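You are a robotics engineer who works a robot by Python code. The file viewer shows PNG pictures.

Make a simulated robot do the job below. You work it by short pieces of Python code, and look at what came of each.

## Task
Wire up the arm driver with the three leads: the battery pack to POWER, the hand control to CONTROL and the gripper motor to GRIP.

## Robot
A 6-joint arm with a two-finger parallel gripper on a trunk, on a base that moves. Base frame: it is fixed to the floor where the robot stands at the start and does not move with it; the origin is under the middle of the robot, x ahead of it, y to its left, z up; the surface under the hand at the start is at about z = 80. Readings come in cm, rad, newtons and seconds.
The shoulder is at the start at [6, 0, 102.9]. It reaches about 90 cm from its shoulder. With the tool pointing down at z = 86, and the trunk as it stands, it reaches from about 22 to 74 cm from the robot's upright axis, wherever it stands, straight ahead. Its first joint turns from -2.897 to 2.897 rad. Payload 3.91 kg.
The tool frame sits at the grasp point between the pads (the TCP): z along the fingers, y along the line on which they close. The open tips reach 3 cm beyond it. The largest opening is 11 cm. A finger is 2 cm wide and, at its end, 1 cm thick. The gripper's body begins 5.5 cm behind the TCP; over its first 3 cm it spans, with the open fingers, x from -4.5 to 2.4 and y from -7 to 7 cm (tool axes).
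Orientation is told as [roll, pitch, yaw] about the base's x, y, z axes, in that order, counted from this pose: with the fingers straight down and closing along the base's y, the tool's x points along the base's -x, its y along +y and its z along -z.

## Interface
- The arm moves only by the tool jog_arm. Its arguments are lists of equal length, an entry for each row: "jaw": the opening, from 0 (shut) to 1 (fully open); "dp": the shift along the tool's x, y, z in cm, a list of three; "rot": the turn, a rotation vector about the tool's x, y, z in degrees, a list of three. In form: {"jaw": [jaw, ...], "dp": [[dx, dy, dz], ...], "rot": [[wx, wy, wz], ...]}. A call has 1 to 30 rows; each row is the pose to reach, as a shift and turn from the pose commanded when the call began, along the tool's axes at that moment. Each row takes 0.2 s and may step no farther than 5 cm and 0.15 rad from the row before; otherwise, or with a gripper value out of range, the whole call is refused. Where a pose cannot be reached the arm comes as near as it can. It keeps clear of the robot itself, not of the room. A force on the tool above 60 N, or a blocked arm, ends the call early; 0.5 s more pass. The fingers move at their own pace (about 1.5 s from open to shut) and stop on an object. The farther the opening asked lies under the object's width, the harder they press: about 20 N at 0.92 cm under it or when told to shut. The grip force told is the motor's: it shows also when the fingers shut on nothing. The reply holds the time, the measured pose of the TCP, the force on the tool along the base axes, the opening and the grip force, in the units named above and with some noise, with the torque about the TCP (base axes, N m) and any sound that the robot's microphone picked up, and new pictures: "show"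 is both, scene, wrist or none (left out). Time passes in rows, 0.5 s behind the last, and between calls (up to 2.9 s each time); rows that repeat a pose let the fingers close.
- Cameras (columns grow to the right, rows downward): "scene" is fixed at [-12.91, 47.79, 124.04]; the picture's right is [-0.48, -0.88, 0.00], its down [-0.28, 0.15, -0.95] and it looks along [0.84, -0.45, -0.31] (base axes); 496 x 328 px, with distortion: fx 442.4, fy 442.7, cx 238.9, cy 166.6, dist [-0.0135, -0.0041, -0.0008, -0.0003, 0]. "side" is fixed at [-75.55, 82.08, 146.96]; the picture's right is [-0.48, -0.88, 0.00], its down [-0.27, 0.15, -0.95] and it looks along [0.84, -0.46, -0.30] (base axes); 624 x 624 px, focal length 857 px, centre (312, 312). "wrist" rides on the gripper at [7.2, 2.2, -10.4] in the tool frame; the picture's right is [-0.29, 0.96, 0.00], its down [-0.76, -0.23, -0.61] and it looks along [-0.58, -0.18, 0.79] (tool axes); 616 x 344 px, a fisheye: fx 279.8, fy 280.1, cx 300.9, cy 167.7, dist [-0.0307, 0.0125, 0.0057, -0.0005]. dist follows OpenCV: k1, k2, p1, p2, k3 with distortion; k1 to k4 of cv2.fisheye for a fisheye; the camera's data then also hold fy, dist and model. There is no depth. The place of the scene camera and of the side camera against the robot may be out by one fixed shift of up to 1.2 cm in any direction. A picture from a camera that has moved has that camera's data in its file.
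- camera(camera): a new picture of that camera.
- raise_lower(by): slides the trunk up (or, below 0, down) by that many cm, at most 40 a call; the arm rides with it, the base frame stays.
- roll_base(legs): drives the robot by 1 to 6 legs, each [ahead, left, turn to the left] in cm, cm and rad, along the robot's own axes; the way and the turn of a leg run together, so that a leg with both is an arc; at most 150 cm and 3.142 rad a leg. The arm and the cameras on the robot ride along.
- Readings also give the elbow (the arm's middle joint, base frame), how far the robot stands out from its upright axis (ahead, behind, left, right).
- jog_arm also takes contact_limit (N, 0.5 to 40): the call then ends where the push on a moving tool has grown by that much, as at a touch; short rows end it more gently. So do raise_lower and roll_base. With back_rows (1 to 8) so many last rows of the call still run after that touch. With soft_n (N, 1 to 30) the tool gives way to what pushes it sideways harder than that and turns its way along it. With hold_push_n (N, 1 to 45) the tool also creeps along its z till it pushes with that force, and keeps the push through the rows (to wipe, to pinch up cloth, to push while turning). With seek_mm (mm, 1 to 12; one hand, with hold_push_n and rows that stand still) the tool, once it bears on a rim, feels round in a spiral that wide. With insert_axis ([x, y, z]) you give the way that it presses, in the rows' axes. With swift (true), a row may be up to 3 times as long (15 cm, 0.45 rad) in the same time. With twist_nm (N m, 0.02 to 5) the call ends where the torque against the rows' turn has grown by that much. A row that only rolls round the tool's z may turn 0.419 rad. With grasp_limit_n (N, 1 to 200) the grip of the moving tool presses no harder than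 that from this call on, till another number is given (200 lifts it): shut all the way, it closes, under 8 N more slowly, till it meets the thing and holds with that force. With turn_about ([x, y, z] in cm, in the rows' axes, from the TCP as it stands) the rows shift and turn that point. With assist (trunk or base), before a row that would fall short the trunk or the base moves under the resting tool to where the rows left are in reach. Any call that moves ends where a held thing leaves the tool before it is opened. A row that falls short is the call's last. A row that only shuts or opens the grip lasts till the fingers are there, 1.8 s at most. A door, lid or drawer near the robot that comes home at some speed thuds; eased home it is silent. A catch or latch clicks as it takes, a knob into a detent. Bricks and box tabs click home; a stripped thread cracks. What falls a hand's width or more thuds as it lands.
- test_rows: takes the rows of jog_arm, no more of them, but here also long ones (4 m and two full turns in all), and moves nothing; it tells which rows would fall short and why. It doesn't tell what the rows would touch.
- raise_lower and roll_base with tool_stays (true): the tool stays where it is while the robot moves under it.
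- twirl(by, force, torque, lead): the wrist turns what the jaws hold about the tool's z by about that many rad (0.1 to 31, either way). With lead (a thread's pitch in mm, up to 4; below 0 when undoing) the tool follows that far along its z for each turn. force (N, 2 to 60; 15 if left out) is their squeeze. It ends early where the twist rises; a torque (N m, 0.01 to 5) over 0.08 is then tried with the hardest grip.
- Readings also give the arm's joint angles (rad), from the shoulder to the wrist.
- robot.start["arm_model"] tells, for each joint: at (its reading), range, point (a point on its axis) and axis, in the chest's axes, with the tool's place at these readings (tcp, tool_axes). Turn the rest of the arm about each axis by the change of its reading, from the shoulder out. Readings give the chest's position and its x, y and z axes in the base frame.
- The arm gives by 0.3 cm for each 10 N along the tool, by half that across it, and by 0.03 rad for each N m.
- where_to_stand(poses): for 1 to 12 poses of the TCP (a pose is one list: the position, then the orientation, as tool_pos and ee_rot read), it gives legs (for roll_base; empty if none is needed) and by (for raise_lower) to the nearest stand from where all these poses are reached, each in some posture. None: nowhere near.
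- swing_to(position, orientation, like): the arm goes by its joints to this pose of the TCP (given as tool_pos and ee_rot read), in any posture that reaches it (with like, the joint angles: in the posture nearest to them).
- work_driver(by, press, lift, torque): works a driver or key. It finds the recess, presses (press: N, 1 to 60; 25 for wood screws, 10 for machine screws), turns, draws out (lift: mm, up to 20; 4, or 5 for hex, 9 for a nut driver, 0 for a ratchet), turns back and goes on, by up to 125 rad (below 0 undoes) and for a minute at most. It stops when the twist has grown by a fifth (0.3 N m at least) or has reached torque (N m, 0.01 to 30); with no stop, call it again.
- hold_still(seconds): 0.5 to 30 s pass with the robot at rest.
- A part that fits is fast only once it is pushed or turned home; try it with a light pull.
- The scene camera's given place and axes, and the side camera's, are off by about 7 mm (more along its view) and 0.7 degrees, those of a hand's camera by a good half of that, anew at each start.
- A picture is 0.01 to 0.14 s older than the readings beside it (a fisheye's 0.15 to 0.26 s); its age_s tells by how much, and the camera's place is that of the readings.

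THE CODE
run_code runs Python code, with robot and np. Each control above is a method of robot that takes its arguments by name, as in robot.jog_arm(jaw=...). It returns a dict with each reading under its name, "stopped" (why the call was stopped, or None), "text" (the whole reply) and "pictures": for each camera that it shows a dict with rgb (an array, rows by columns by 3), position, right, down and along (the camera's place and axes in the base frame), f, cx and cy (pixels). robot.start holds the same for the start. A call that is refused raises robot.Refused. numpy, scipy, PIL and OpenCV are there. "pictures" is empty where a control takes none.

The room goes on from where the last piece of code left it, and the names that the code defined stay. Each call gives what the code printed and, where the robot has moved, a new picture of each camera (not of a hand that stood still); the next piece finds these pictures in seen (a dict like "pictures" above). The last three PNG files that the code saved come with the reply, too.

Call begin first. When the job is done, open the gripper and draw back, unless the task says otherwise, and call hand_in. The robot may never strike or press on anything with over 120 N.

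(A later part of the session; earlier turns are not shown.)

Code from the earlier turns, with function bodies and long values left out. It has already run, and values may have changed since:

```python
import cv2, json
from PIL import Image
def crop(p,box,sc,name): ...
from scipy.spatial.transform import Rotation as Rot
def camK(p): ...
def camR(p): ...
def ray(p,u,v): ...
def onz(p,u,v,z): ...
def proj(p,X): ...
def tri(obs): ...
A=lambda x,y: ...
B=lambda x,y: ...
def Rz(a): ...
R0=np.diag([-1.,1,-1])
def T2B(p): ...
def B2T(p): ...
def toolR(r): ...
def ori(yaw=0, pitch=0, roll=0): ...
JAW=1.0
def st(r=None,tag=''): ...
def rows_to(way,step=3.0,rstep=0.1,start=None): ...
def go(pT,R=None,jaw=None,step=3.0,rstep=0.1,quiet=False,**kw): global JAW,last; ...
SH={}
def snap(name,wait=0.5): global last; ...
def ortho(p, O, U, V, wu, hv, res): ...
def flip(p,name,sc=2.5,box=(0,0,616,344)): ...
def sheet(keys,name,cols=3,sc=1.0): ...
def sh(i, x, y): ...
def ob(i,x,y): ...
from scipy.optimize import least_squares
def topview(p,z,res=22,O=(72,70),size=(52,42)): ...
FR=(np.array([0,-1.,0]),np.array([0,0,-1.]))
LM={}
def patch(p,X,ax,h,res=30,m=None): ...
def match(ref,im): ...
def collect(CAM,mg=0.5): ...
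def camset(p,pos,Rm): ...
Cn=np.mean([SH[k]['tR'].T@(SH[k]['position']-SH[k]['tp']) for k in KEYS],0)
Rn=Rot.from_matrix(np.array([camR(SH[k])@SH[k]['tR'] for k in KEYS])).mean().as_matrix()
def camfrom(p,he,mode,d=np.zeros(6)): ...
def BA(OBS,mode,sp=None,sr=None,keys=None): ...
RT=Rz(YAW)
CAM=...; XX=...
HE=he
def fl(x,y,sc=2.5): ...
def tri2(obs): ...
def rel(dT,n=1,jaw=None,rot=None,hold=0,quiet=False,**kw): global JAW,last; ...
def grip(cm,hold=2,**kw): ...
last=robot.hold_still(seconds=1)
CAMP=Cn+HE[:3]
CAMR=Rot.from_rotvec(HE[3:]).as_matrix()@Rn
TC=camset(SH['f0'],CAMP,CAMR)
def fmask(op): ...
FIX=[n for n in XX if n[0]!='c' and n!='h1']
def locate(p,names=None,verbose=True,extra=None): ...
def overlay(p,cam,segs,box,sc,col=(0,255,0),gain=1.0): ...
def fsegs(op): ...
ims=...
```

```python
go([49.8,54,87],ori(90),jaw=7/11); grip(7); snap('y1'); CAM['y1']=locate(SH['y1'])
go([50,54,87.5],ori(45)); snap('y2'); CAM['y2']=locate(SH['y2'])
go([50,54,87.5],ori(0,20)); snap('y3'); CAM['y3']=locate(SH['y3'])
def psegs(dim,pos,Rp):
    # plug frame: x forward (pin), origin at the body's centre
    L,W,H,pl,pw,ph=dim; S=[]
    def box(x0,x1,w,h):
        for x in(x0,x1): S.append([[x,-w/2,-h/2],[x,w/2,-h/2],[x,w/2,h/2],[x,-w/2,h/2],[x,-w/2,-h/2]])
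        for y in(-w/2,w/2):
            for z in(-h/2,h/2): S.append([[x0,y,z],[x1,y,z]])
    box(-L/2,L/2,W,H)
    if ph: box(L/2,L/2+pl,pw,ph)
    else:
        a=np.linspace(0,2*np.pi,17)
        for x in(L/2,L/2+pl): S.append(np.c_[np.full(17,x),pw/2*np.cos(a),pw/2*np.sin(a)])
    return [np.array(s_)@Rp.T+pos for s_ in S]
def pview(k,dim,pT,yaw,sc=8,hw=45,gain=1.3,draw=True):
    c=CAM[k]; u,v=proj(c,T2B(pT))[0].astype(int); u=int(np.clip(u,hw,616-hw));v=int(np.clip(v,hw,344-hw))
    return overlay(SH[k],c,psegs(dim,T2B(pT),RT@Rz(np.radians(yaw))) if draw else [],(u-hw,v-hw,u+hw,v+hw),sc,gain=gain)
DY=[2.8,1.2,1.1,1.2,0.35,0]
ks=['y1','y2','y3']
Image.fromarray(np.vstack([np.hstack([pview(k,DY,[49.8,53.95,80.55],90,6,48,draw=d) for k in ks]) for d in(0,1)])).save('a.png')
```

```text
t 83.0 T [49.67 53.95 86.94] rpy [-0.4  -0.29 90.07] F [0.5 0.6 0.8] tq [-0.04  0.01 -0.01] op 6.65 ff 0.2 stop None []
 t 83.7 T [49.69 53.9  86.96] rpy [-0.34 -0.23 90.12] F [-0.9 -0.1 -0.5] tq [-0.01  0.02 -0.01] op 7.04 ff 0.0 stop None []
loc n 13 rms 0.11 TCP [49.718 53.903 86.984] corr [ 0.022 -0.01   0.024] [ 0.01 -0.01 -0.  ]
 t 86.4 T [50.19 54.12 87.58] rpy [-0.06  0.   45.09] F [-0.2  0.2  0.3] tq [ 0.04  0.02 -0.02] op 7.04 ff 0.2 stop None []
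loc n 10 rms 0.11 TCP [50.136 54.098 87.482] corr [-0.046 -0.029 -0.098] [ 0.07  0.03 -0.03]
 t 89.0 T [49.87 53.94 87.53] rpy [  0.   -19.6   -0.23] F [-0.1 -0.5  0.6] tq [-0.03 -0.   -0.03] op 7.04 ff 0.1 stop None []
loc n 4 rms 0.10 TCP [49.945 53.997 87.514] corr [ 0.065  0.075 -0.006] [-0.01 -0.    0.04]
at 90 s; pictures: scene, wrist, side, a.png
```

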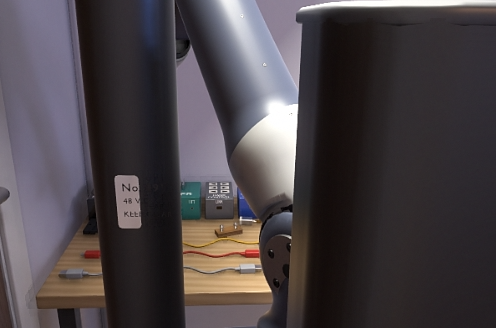

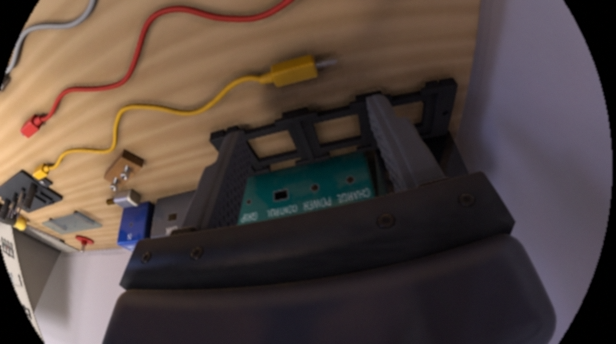

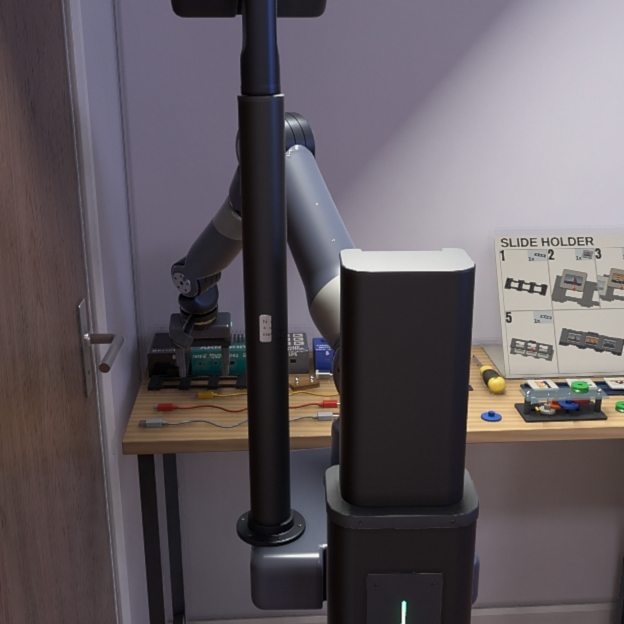

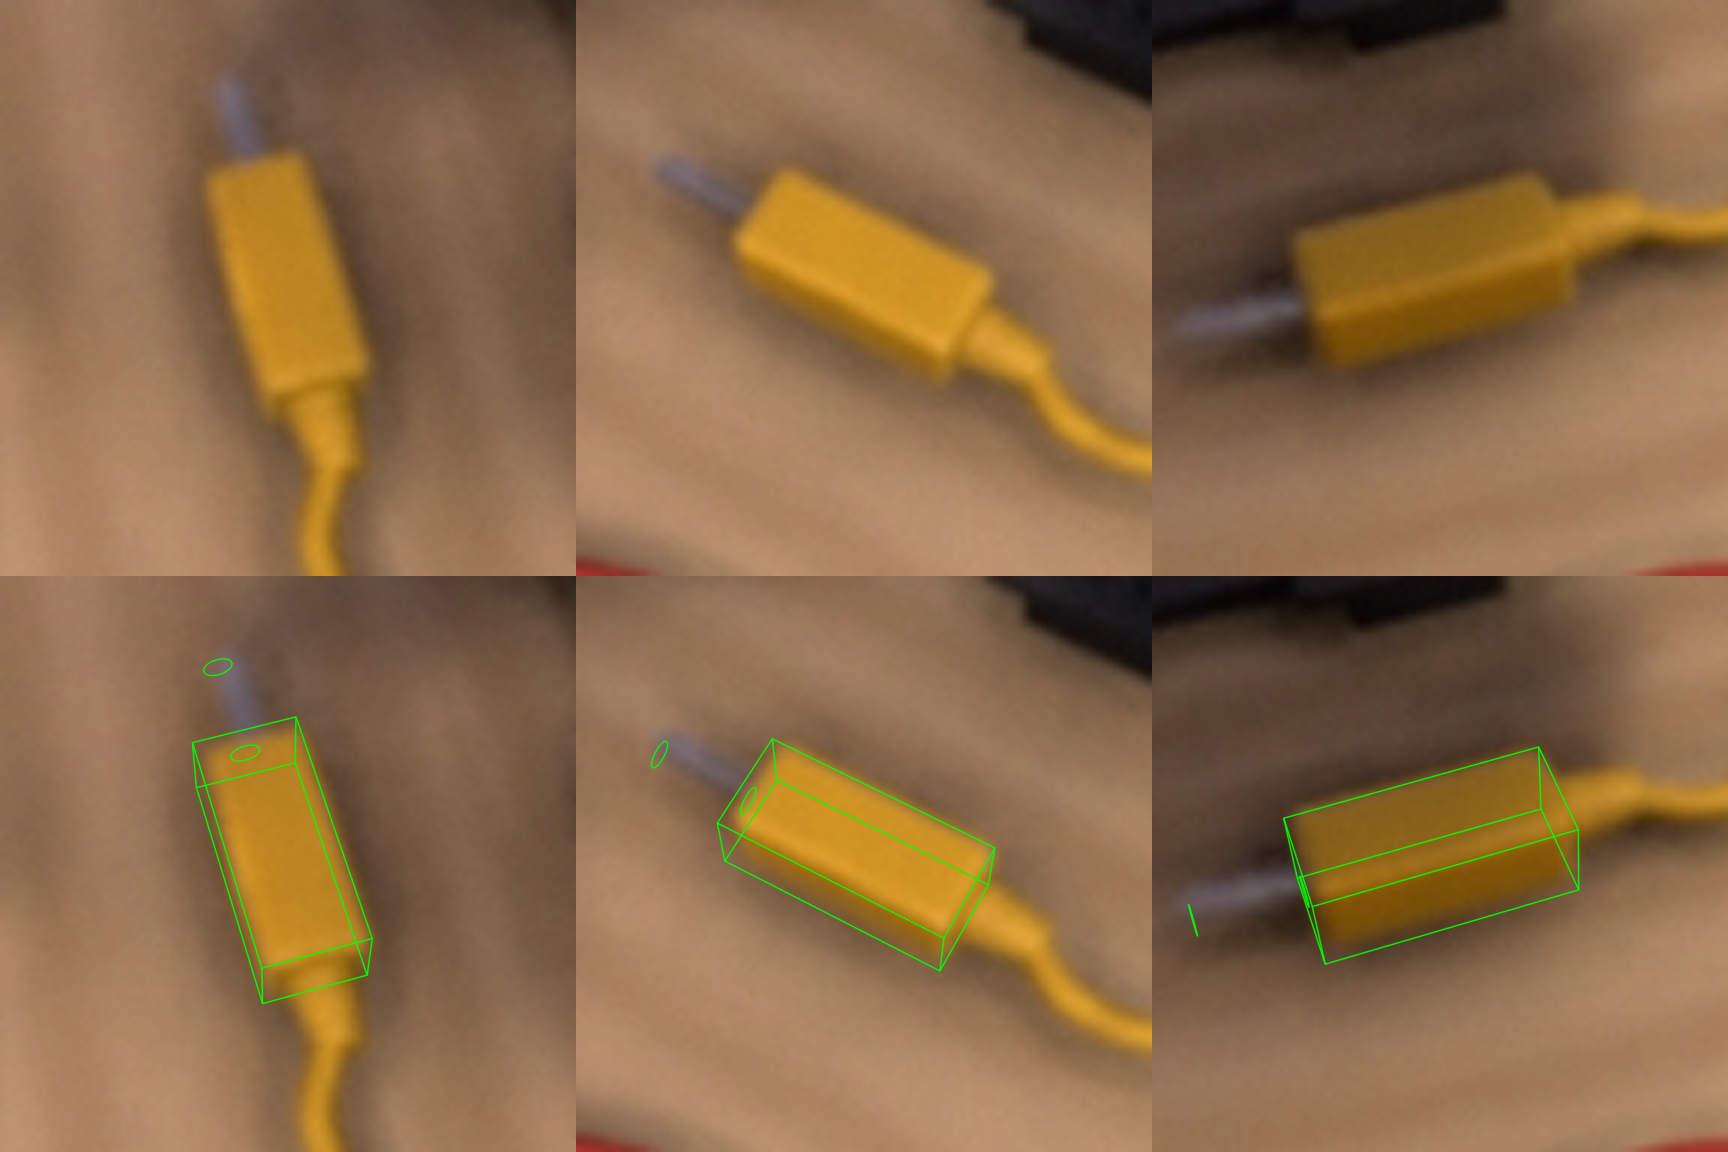

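```python
from scipy.ndimage import map_coordinates, gaussian_filter, gaussian_filter1d
def score(rgb,col):
    f=gaussian_filter(rgb.astype(float),(0.5,0.5,0)); R_,G_,B_=f[...,0],f[...,1],f[...,2]
    if col=='y': return (0.5*(R_+G_)-1.3*B_)/100
    if col=='r': return (R_-1.35*G_)/100
    return (B_-0.68*R_)/60
def hullpts(cam,dim,pos,Rp,rr=0.08,part='body'):
    L,W,H,pl,pw,ph=dim
    if part=='body': lo=np.array([-L/2,-W/2,-H/2]);hi=-lo
    else: lo=np.array([L/2-0.3,-pw/2,-ph/2]);hi=np.array([L/2+pl,pw/2,ph/2])
    S=np.array([[a,b,c] for a in(0,1) for b in(0,1) for c in(0,1)],float)
    P=(lo+rr)+S*(hi-lo-2*rr)
    uv=proj(cam,P@Rp.T+pos); h=cv2.convexHull(uv.astype(np.float32),returnPoints=False)[:,0]
    cen=uv.mean(0); out=[]
    for i,j in zip(h,np.roll(h,-1)):
        e=uv[j]-uv[i]; l=np.linalg.norm(e); n=np.array([e[1],-e[0]])/l
        if n@(uv[i]-cen)<0: n=-n
        for t in np.arange(2,l-1.9,1.5)/l: out.append((S[i]+(S[j]-S[i])*t,n))
    return np.array([o[0] for o in out]),np.array([o[1] for o in out])
def bodyuv(cam,dim,pos,Rp,S,N,rr=0.08,part='body'):
    L,W,H,pl,pw,ph=dim
    if part=='body': lo=np.array([-L/2,-W/2,-H/2]);hi=-lo
    else: lo=np.array([L/2-0.3,-pw/2,-ph/2]);hi=np.array([L/2+pl,pw/2,ph/2])
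    P=((lo+rr)+S*(hi-lo-2*rr))@Rp.T+pos
    return proj(cam,P)+N*(rr*280/np.linalg.norm(P-cam['position'],axis=1))[:,None]
def edges(p,cam,col,dim,pos,Rp,rng,m=None,part='body',thr=0.04):
    S,N=hullpts(cam,dim,pos,Rp,part=part); uv=bodyuv(cam,dim,pos,Rp,S,N,part=part); sm=score(p['rgb'],col)
    t=np.arange(-rng-1,rng+1.01,0.25); keep=[];E=[]
    cab=np.zeros((344,616),np.uint8); L=dim[0]
    a=proj(cam,np.array([[-L/2,0,0],[-L/2-1.2,0,0]])@Rp.T+pos); sc_=280/np.linalg.norm(pos-cam['position'])
    cv2.line(cab,tuple(a[0].round().astype(int).tolist()),tuple(a[1].round().astype(int).tolist()),1,int(0.95*sc_))
    for i in range(len(S)):
        u,v=uv[i].round().astype(int)
        if not(3<u<612 and 3<v<340) or cab[v,u] or (m is not None and not m[v,u]): continue
        if col=='g' and part=='body' and S[i][0]>0.99: continue
        if part=='pin' and S[i][0]<0.5: continue
        pr=map_coordinates(sm,[uv[i,1]+t*N[i,1],uv[i,0]+t*N[i,0]],order=1,mode='nearest')
        g=-gaussian_filter1d(pr,2.5,order=1)[4:-4]*4; j=g.argmax()
        if 0<j<len(g)-1 and g[j]>thr:
            keep.append(i);E.append(uv[i]+N[i]*(t[4+j]+0.25*0.5*(g[j-1]-g[j+1])/(g[j-1]-2*g[j]+g[j+1])))
    return S[keep],N[keep],np.array(E).reshape(-1,2)
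def fitplug(ks,col,dim,pT,yaw,fitdim=False,zsig=0.03,tilt=0.5,z0=None,roll0=0):
    x=np.r_[pT,yaw,0,roll0,dim[:3]].astype(float); x0=x.copy(); z0=pT[2] if z0 is None else z0
    def un(x): return list(x[6:9])+list(dim[3:]),T2B(x[:3]),RT@Rot.from_euler('ZYX',x[3:6],degrees=True).as_matrix()
    for rng in(6,4,2.5,2):
        D={k:edges(SH[k],CAM[k],col,*un(x),rng,m=fmask(SH[k]['l']['opening'])) for k in ks}
        def f(x):
            o=[((bodyuv(CAM[k],*un(x),S,N)-E)*N).sum(1)/0.3 for k,(S,N,E) in D.items() if len(S)]
            return np.concatenate(o+[(x[6:9]-x0[6:9])/(0.3 if fitdim else 0.002),[(x[2]-z0)/zsig,x[4]/tilt,(x[5]-roll0)/tilt]])
        so=least_squares(f,x,loss='soft_l1',x_scale=[.1,.1,.1,1,1,1,.1,.1,.1]); x=so.x
    print('plug',x[:3],'ypr',x[3:6].round(1),'dim',x[6:9],'n',[len(D[k][0]) for k in ks],'med px %.2f'%(0.3*np.median(abs(so.fun))))
    return x
x=fitplug(ks,'y',DY,[49.85,53.95,80.55],90,True,zsig=0.5)
DY[:3]=x[6:9]; DY[3]=1.4
Image.fromarray(np.hstack([pview(k,DY,x[:3],x[3],6,48) for k in ks])).save('a.png')
```

```text
plug [49.862 53.901 80.605] ypr [88.9  0.3 -0.2] dim [2.682 1.104 1.042] n [52, 54, 58] med px 0.10
at 90 s; pictures: a.png
```

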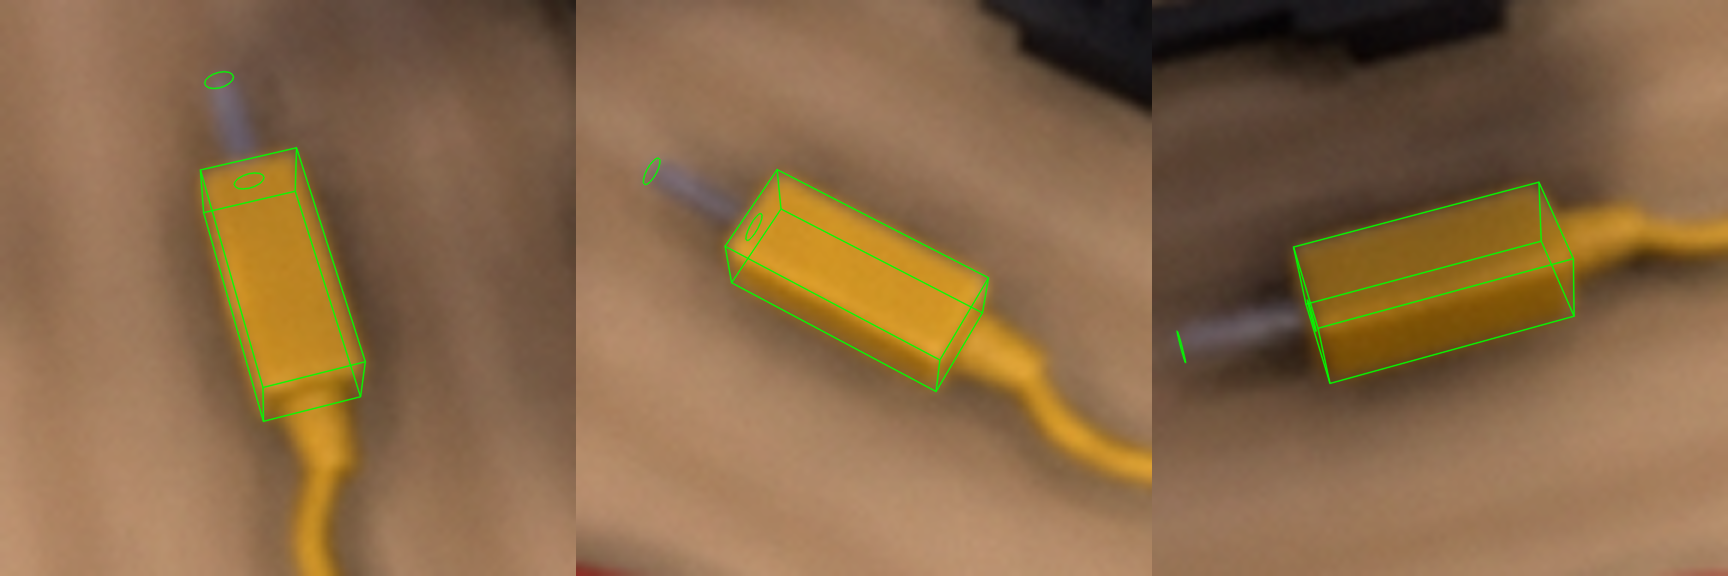

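```python
DY=[2.68,1.1,1.1,1.38,0.35,0]
DR=[2.7,1.3,1.3,0.95,0.55,0]; DG=[2.7,1.6,1.0,1.2,1.2,0.7]
kr=['f2','touch','w4','w3','w8']; xr=fitplug(kr,'r',DR,[44.75,61.15,80.7],90,True,zsig=0.3); DR[:3]=xr[6:9]
kg=['f2','w9','w3','touch']; xg=fitplug(kg,'g',DG,[38.0,62.4,80.55],90,True,zsig=0.3)
xg2=fitplug(['w6','w7','w8','w4'],'g',DG,[38.5,31.6,80.55],-90,True,zsig=0.3)
DG[:3]=xg[6:9]
Image.fromarray(np.vstack([np.hstack([pview(k,DR,xr[:3],xr[3],5,40) for k in kr[:4]]),np.hstack([pview(k,DG,xg[:3],xg[3],5,40) for k in kg]),np.hstack([pview(k,DG,xg2[:3],xg2[3],5,40) for k in ['w6','w7','w8','w4']])])).save('a.png')
PORT={};ims=[]
for n in ['OUT','POWER','CTRL','GRIP','LINK','IN']:
    c0=np.array([60.695,{'OUT':60.21,'POWER':52.29,'CTRL':49.08,'GRIP':45.89,'LINK':36.48,'IN':29.42}[n],82.94])
    acc=[]
    for k in CAM:
        im,ok,sv=patch(CAM[k],c0,FR,1.0,100,fmask(SH[k]['l']['opening']))
        if ok and sv>9: acc.append(im)
    im=np.mean(acc,0); g=im.mean(2); g=gaussian_filter(g,2)-gaussian_filter(g,12)
    c=cv2.matchTemplate(g.astype(np.float32),g[20:-20,20:-20][::-1,::-1].astype(np.float32).copy(),cv2.TM_CCOEFF_NORMED)
    _,mx,_,(x_,y_)=cv2.minMaxLoc(c); dx,dy=(x_-20)/2,(y_-20)/2
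    PORT[n]=c0+np.array([0,-dx/100,-dy/100]); print(n,len(acc),PORT[n],round(mx,2))
    im=np.clip(im*(110/im.mean()),0,255).astype(np.uint8); im=cv2.resize(im,None,fx=1.5,fy=1.5); cv2.drawMarker(im,(int(150+dx*1.5),int(150+dy*1.5)),(255,255,0),0,200,1); ims.append(im)
Image.fromarray(np.hstack(ims)).save('b.png')
```

```text
plug [44.67  61.073 80.99 ] ypr [88.6 -0.  -3.1] dim [2.724 1.303 0.234] n [46, 60, 27, 32, 12] med px 0.13
plug [37.928 63.207 80.688] ypr [91.8 -0.2 -0.4] dim [4.502 1.483 1.21 ] n [41, 42, 30, 52] med px 0.25
plug [38.534 31.545 81.055] ypr [-88.5   0.2   2.5] dim [2.864 1.57  0.219] n [34, 38, 45, 29] med px 0.21
OUT 3 [60.695 60.205 82.935] 0.96
POWER 9 [60.695 52.29  82.945] 0.99
CTRL 9 [60.695 49.09  82.955] 0.99
GRIP 4 [60.695 45.885 82.945] 0.97
LINK 2 [60.695 36.49  82.965] 0.98
IN 2 [60.695 29.405 82.98 ] 0.98
at 90 s; pictures: a.png, b.png
```

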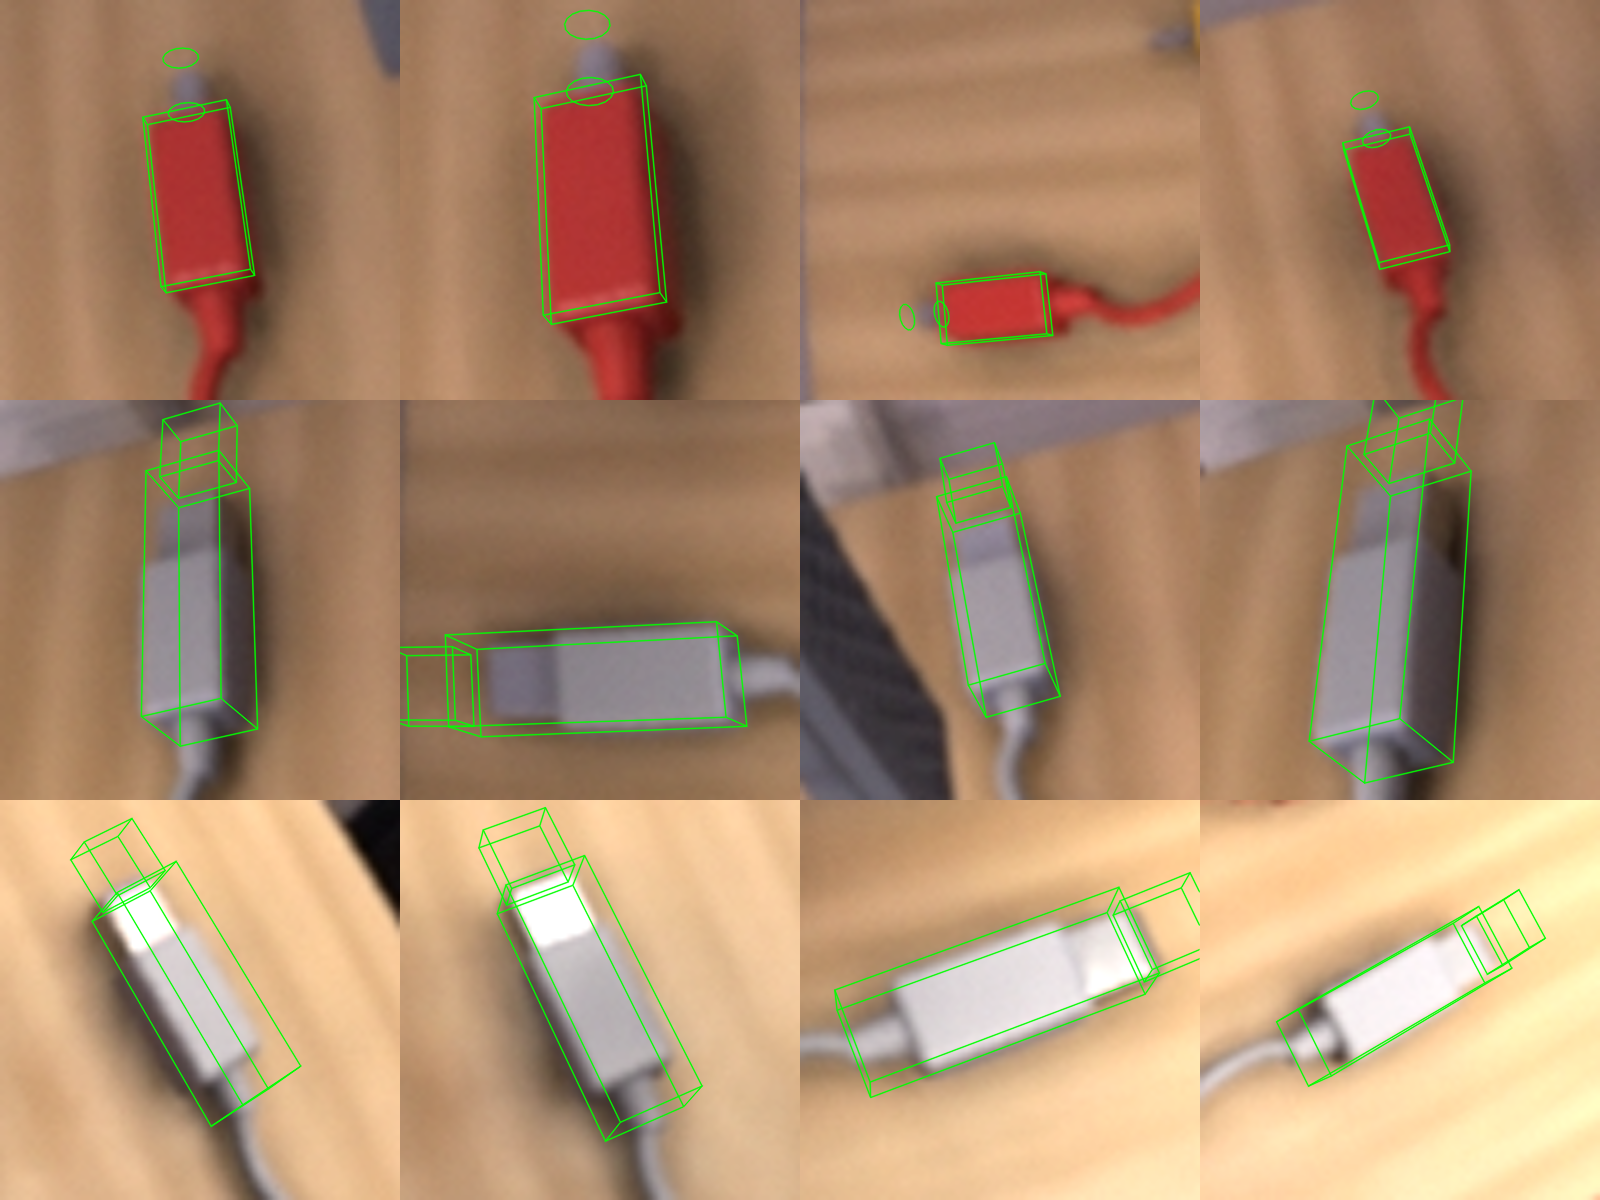

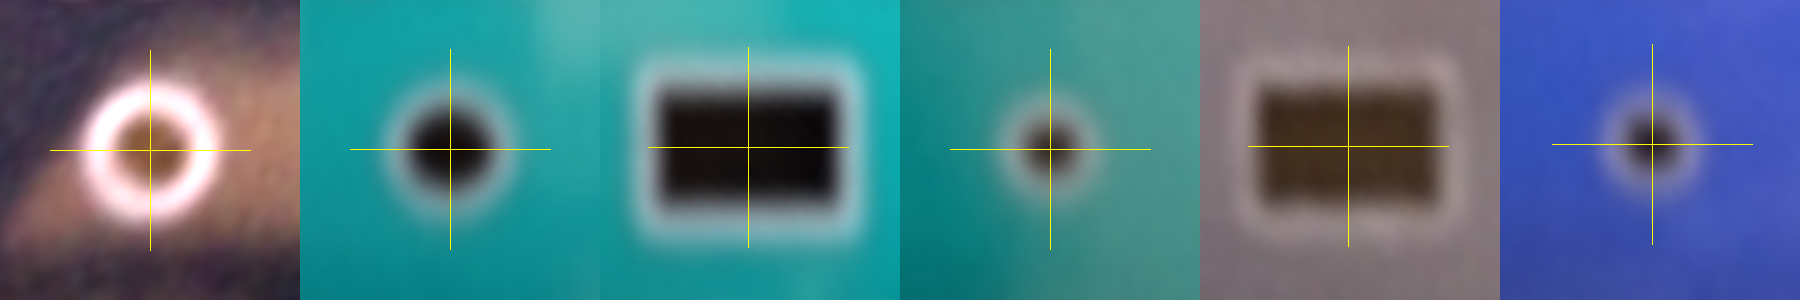

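```python
DR=[2.7,1.3,1.3,0.95,0.55,0]; DG=[2.7,1.55,1.15,1.2,1.2,0.75]
def shot(k,wait=0.5,**kw):
    snap(k,wait); CAM[k]=locate(SH[k],**kw); return CAM[k]
def servo(k,target,R=None,tol=0.04,n=3,**kw):
    # bring the camera-located TCP to target (bench frame)
    for i in range(n+1):
        c=shot(k); e=np.array(target)-B2T(c['TP'])
        w=np.zeros(3) if R is None else B2T(Rot.from_matrix(R@c['TR'].T).as_rotvec(degrees=True))
        if (abs(e).max()<tol and abs(w).max()<0.25) or i==n: break
        rel(e,max(1,int(np.ceil(np.linalg.norm(e)/0.5))),rot=w,quiet=True,**kw)
        if last['stopped']: break
    print('servo err',e,w.round(2)); return c
def grasp_pose(x,back=0.25,z=83.17):
    a=np.radians(x[3]); f=np.array([np.cos(a),np.sin(a),0]); l=np.array([-np.sin(a),np.cos(a),0])
    g=np.array(x[:3])-back*f-0.07*l; g[2]=z; return g,ori(x[3])
xy=x.copy()
g,Rg=grasp_pose(xy)
go(g+[0,0,4],Rg,jaw=2.8/11); grip(2.8)
go(g+[0,0,1.6],Rg); servo('g0',g+[0,0,1.6],Rg,0.06)
rel([0,0,-1.6],6,contact_limit=4)
servo('g1',g,Rg,0.06,1,contact_limit=4)
Image.fromarray(np.hstack([pview(k,DY,xy[:3],xy[3],6,65) for k in ['g0','g1']])).save('a.png')
```

```text
t 93.2 T [49.98 53.85 87.16] rpy [-0.17 -0.17 89.21] F [ 0.4 -0.9  0.1] tq [ 0.03  0.   -0.01] op 2.77 ff 0.1 stop None []
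 t 93.9 T [49.96 53.84 87.13] rpy [-0.29 -0.11 89.15] F [ 0.3 -0.3  0.5] tq [-0.    0.01  0.02] op 2.77 ff 0.1 stop None []
 t 94.7 T [50.07 53.57 84.82] rpy [ 0.11  0.   88.75] F [1.1 0.1 0.2] tq [0.   0.01 0.02] op 2.77 ff 0.0 stop None []
loc n 10 rms 0.08 TCP [49.943 53.554 84.775] corr [-0.082  0.018 -0.055] [-0.02  0.01  0.03]
loc n 10 rms 0.09 TCP [49.919 53.641 84.789] corr [ 0.013 -0.083 -0.011] [-0.01  0.    0.02]
servo err [ 0.009  0.009 -0.019] [ 0.01 -0.12  0.13]
 t 97.8 T [50.05 53.63 83.17] rpy [ 0.17  0.   88.75] F [-0.2  0.   0.7] tq [-0.03 -0.03 -0.02] op 2.77 ff 0.1 stop None []
loc n 7 rms 0.09 TCP [49.927 53.596 83.193] corr [-0.119 -0.038  0.003] [-0.02  0.    0.02]
servo err [ 0.     0.054 -0.023] [ 0.01 -0.11  0.13]
at 98 s; pictures: scene, wrist, side, a.png
```

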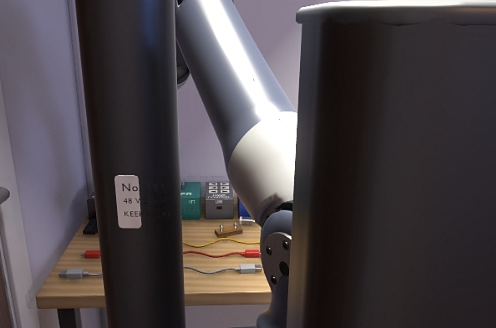

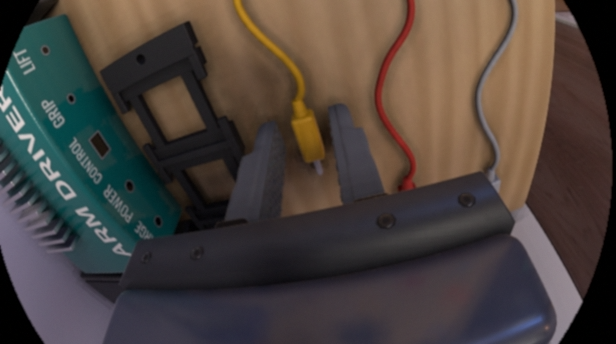

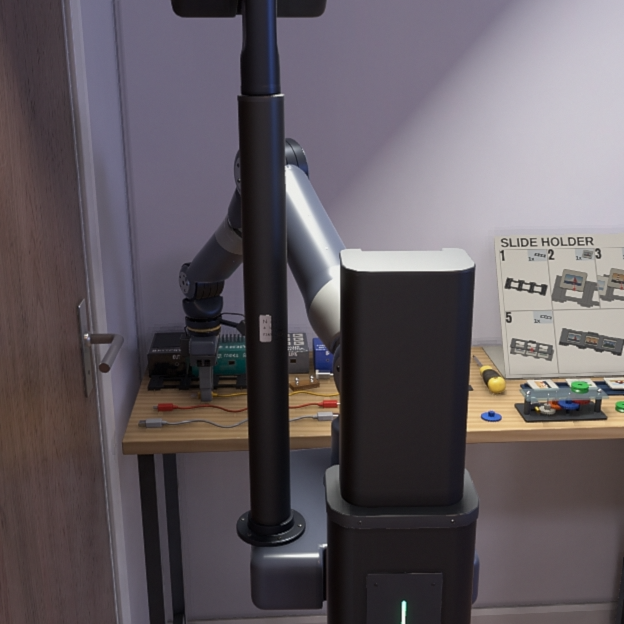

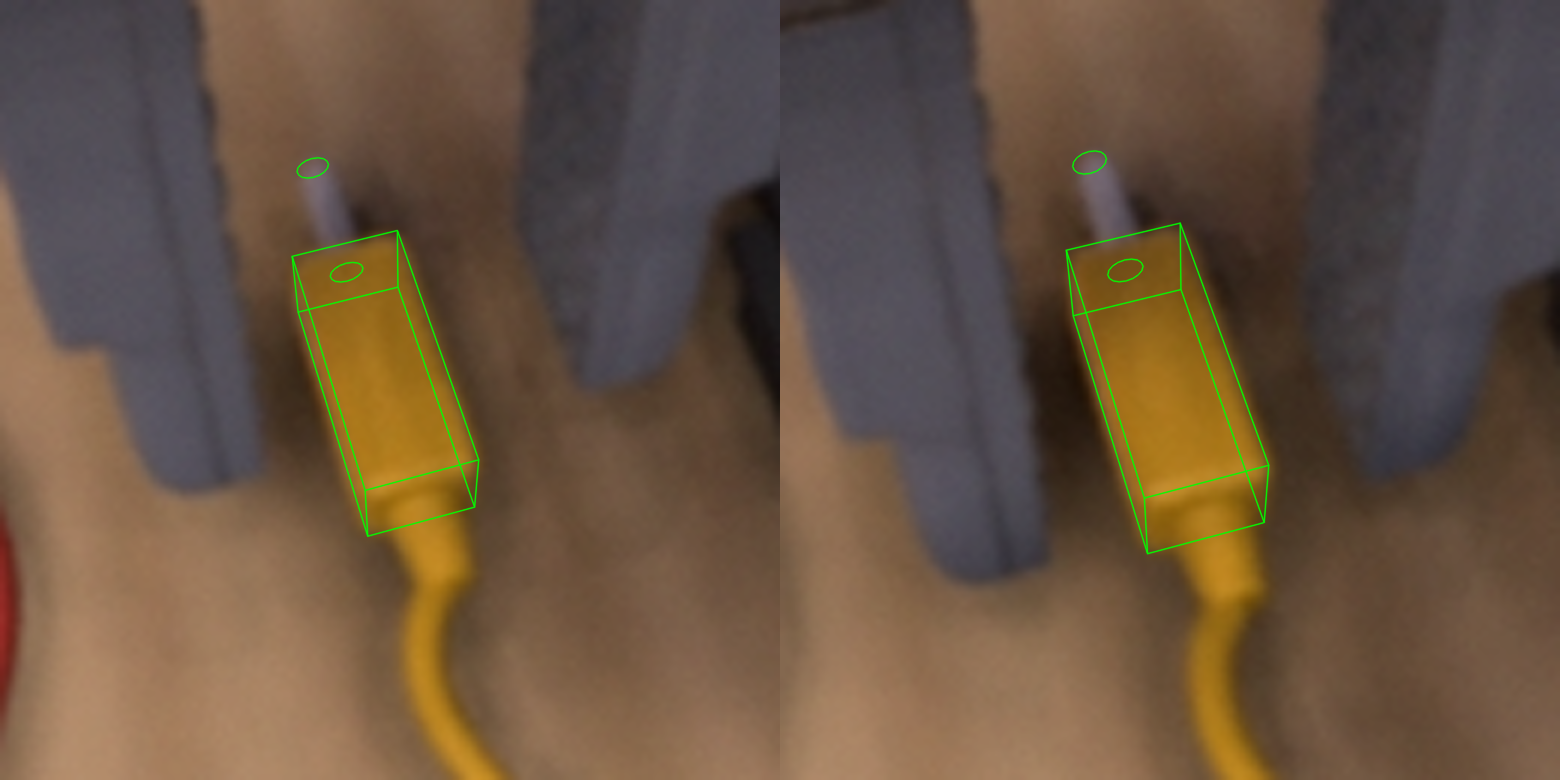

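```python
grip(0,hold=3); shot('g2')
def inhand(k,x):
    c=CAM[k]; return c['TR'].T@(T2B(x[:3])-c['TP']), c['TR'].T@RT@Rot.from_euler('ZYX',x[3:6],degrees=True).as_matrix()
hp,hR=inhand('g1',xy); print(hp,Rot.from_matrix(R0@hR).as_euler('ZYX',degrees=True))
rel([0,0,3],4); shot('g3')
def hview(k,dim,hp,hR,sc=7,box=(255,95,350,200),draw=True,gain=1.4):
    return overlay(SH[k],TC,psegs(dim,hp,hR) if draw else [],box,sc,gain=gain)
Image.fromarray(np.hstack([hview('g2',DY,hp,hR),hview('g3',DY,hp,hR),hview('g3',DY,hp,hR,draw=False)])).save('a.png')
```

```text
t 99.4 T [50.01 53.57 83.23] rpy [ 0.17  0.06 88.75] F [-0.6  0.7  0.4] tq [-0.02 -0.03  0.  ] op 1.09 ff 20.2 stop None []
loc n 7 rms 0.07 TCP [49.994 53.673 83.228] corr [-0.015  0.1   -0.002] [-0.02  0.    0.03]
[-0.305  0.066  2.588] [ 0.134  0.264 -0.266]
 t 101.2 T [49.8  53.61 86.17] rpy [ 0.17  0.06 88.75] F [ 0.7  0.2 -0.1] tq [-0.01 -0.   -0.02] op 1.09 ff 20.4 stop None []
loc n 13 rms 0.12 TCP [49.901 53.611 86.215] corr [-0.017  0.058 -0.005] [-0.03 -0.01  0.05]
at 102 s; pictures: scene, wrist, side, a.png
```

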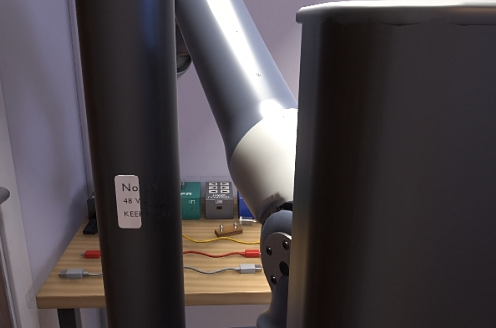

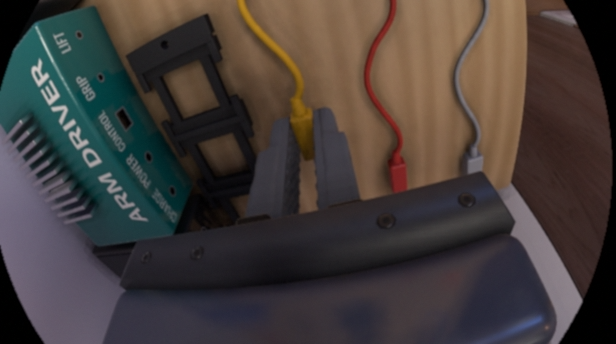

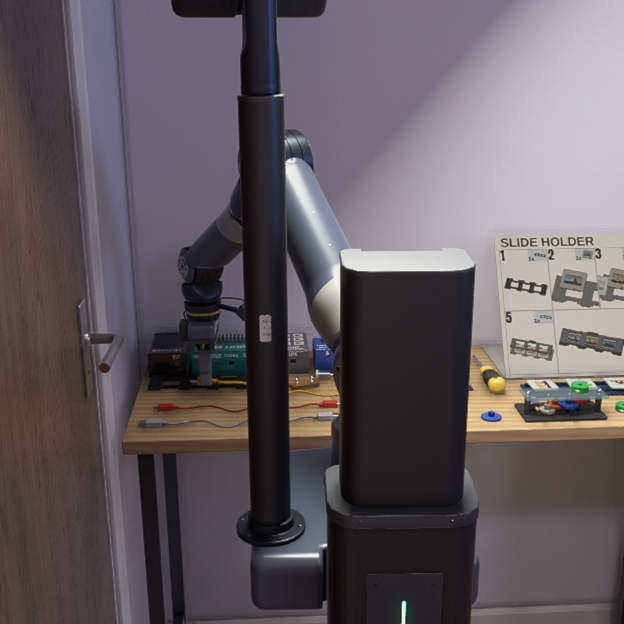

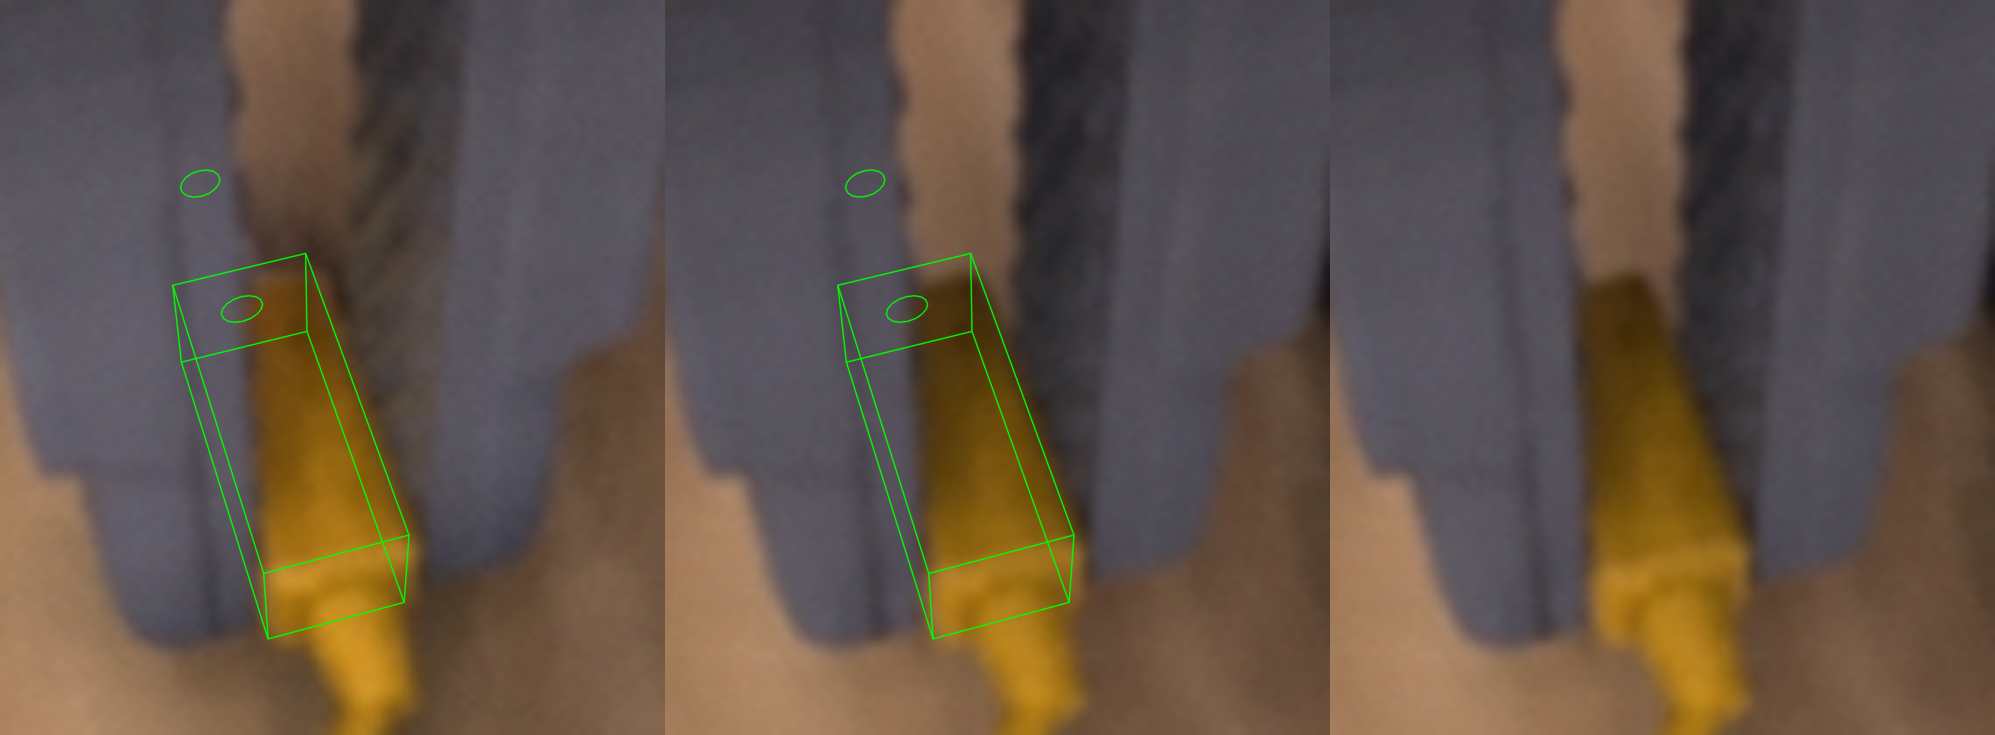

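```python
hp=np.array([-0.225,0.01,2.62]); hR=R0.copy()
def tcp_for(port,dim,hp,hR,gap):
    # TCP pose (bench frame) that puts the pin's tip 'gap' in front of the socket
    Rt=RT@hR.T
    tip=hp+hR@np.array([dim[0]/2+dim[3],0,0])
    return PORT[port]-[gap,0,0]-B2T(Rt@tip),Rt
t,Rt=tcp_for('GRIP',DY,hp,hR,1.5); print(t)
go([52,50,87.5],ori(50),step=1.0,rstep=0.07)
go(t+[0,0,1.5],Rt,step=1.0,rstep=0.07)
go(t,Rt,step=1.0)
t,Rt=tcp_for('GRIP',DY,hp,hR,0.4)
servo('i0',t,Rt,0.03,4,contact_limit=4)
def portsegs(n,r=0.25):
    a=np.linspace(0,2*np.pi,17); return [np.array([T2B(PORT[n]+[0,r*np.cos(q),r*np.sin(q)]) for q in a])]
def iview(k,n,dim,hp,hR,sc=7,box=(255,95,350,200),gain=1.6):
    c=CAM[k]; S=psegs(dim,hp,hR)+[(s_-c['TP'])@c['TR'] for s_ in portsegs(n)]
    return np.hstack([overlay(SH[k],TC,S,box,sc,gain=gain),overlay(SH[k],TC,[],box,sc,gain=gain)])
Image.fromarray(iview('i0','GRIP',DY,hp,hR)).save('a.png'); flip(SH['i0'],'b.png',2)
```

```text
[56.25  45.875 85.565]
 t 104.1 T [51.93 50.02 87.52] rpy [-0.17  0.   50.13] F [-0.  -0.1 -0.2] tq [ 0.02 -0.01 -0.03] op 1.09 ff 19.6 stop None []
 t 107.1 T [56.34 45.97 87.  ] rpy [-0.   -0.29 -0.12] F [0.3 0.5 0.2] tq [0.   0.02 0.  ] op 1.1 ff 19.8 stop None []
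 t 107.9 T [56.21 45.92 85.58] rpy [-0.06  0.23 -0.12] F [ 0.6 -0.1 -0.3] tq [ 0.01  0.03 -0.04] op 1.1 ff 19.7 stop None []
loc n 5 rms 0.06 TCP [56.202 45.855 85.52 ] corr [-0.005 -0.073 -0.07 ] [-0.02  0.    0.01]
loc n 8 rms 0.08 TCP [57.412 45.96  85.683] corr [ 0.084 -0.023  0.003] [ 0.   -0.    0.03]
loc n 8 rms 0.08 TCP [57.275 45.827 85.591] corr [-0.012  0.017  0.001] [-0.02 -0.    0.15]
loc n 8 rms 0.09 TCP [57.362 45.832 85.586] corr [ 0.033 -0.03   0.006] [-0.    0.   -0.04]
loc n 8 rms 0.08 TCP [57.354 45.92  85.575] corr [ 0.08  -0.082  0.055] [ 0.02 -0.   -0.04]
servo err [-0.004 -0.045 -0.01 ] [ 0.16  0.06 -0.01]
at 114 s; pictures: scene, wrist, side, a.png, b.png
```

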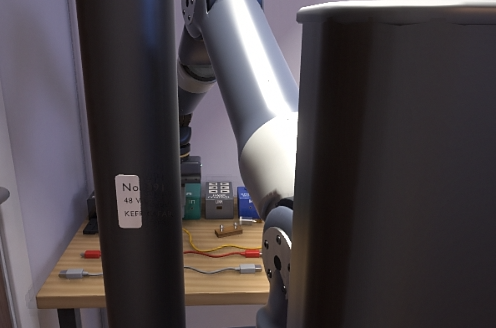

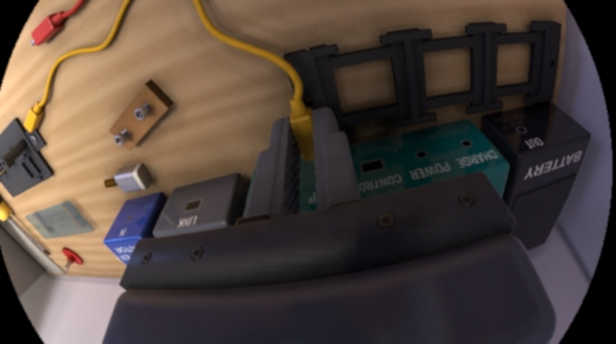

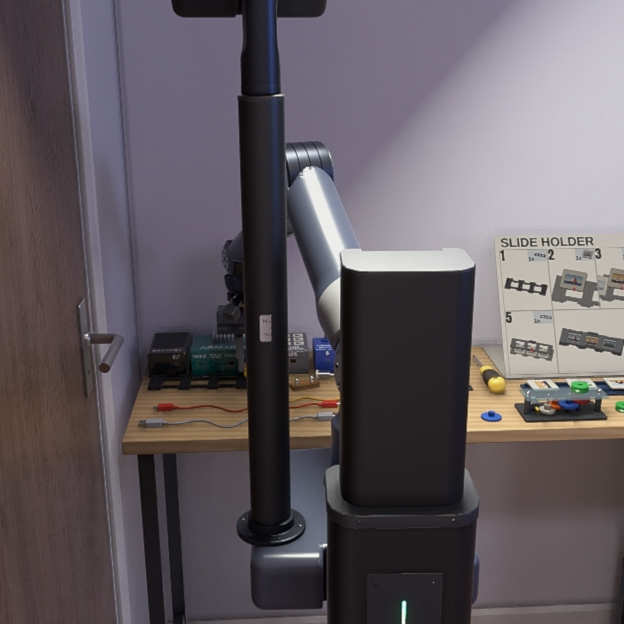

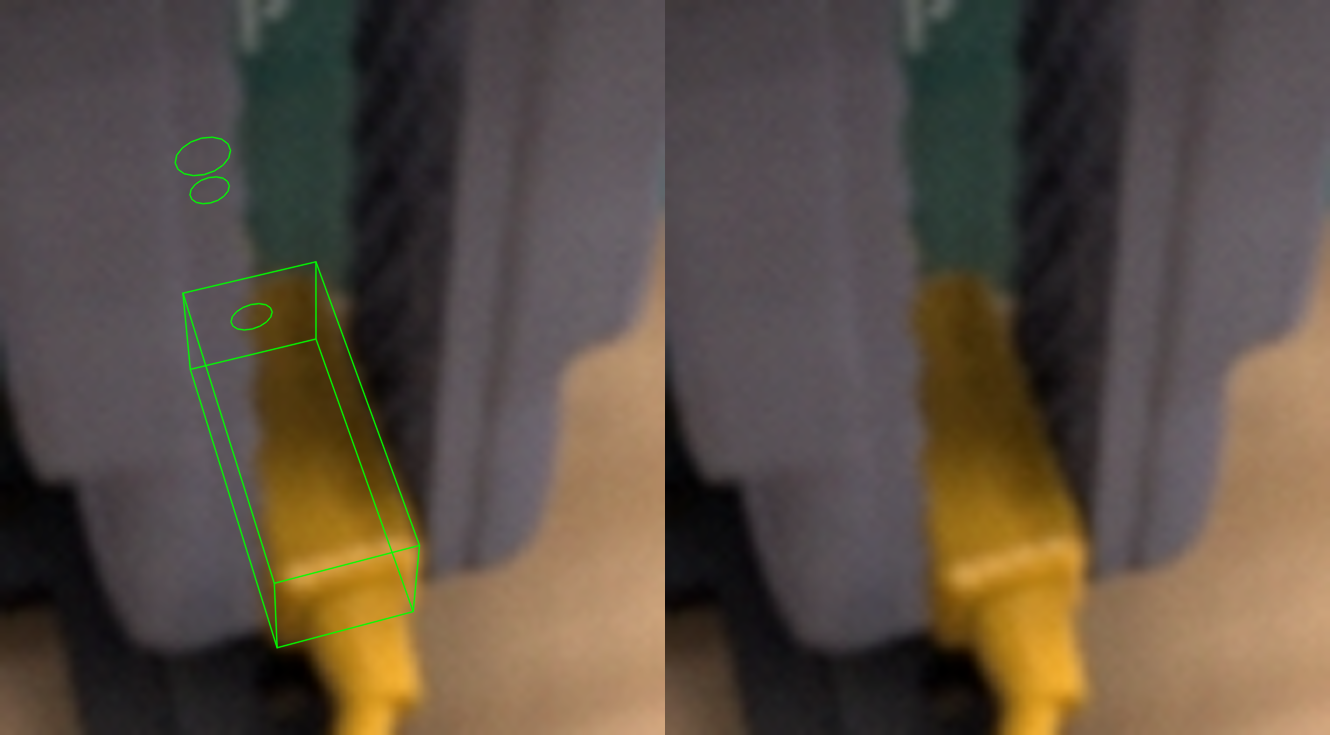

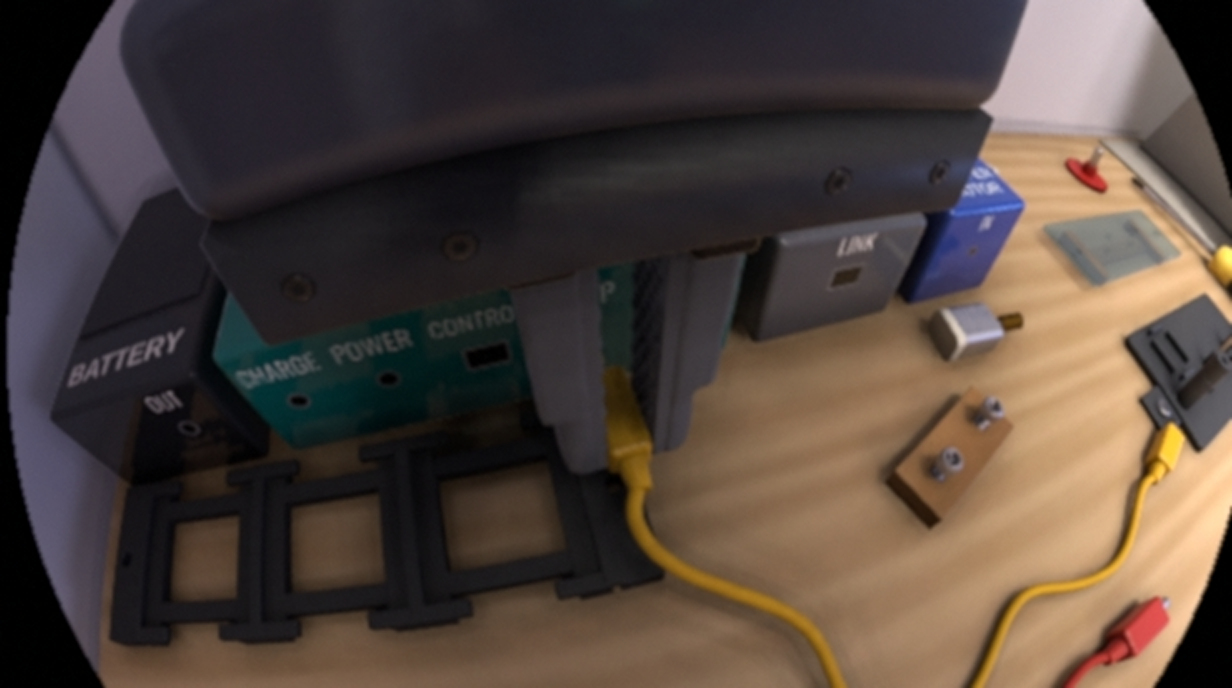

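```python
def tipT(c,dim,hp,hR): return B2T(c['TP']+c['TR']@(hp+hR@np.array([dim[0]/2+dim[3],0,0])))
def report(k,n,dim):
    c=shot(k,0.6); print('tip-port',tipT(c,dim,hp,hR)-PORT[n],'meanF',B2T(last['mean force']).round(1),'tq',B2T(last['torque']).round(2)); return c
def sounds(r=None):
    r=r or last
    for l in r['text'].split('\n'):
        if not l.startswith(('time','tool_pos','ee_rot','ft_force','torque','opening','finger_force','joint','elbow','trunk','robot x','stands','chest','mean force')): print('>>',l)
rel([1.0,-0.03,0],10,contact_limit=5); sounds()
report('i1','GRIP',DY)
Image.fromarray(iview('i1','GRIP',DY,hp,hR)).save('a.png')
```

```text
t 115.8 T [57.95 45.91 85.65] rpy [-0.23 -0.4   0.05] F [0.  0.4 2. ] tq [ 0.02 -0.07  0.02] op 1.09 ff 20.4 stop stopped in row 9: the force on the tool changed by as much as was asked; the commanded pose now lies on the row's line, as far along as the tool got []
>> stopped in row 9: the force on the tool changed by as much as was asked; the commanded pose now lies on the row's line, as far along as the tool got
loc n 11 rms 0.12 TCP [57.917 45.89  85.598] corr [-0.021 -0.012 -0.042] [ 0.09  0.01 -0.01]
tip-port [0.185 0.011 0.053] meanF [0.4 0.5 2.3] tq [ 0.02 -0.1  -0.01]
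at 116 s; pictures: scene, wrist, side, a.png
```

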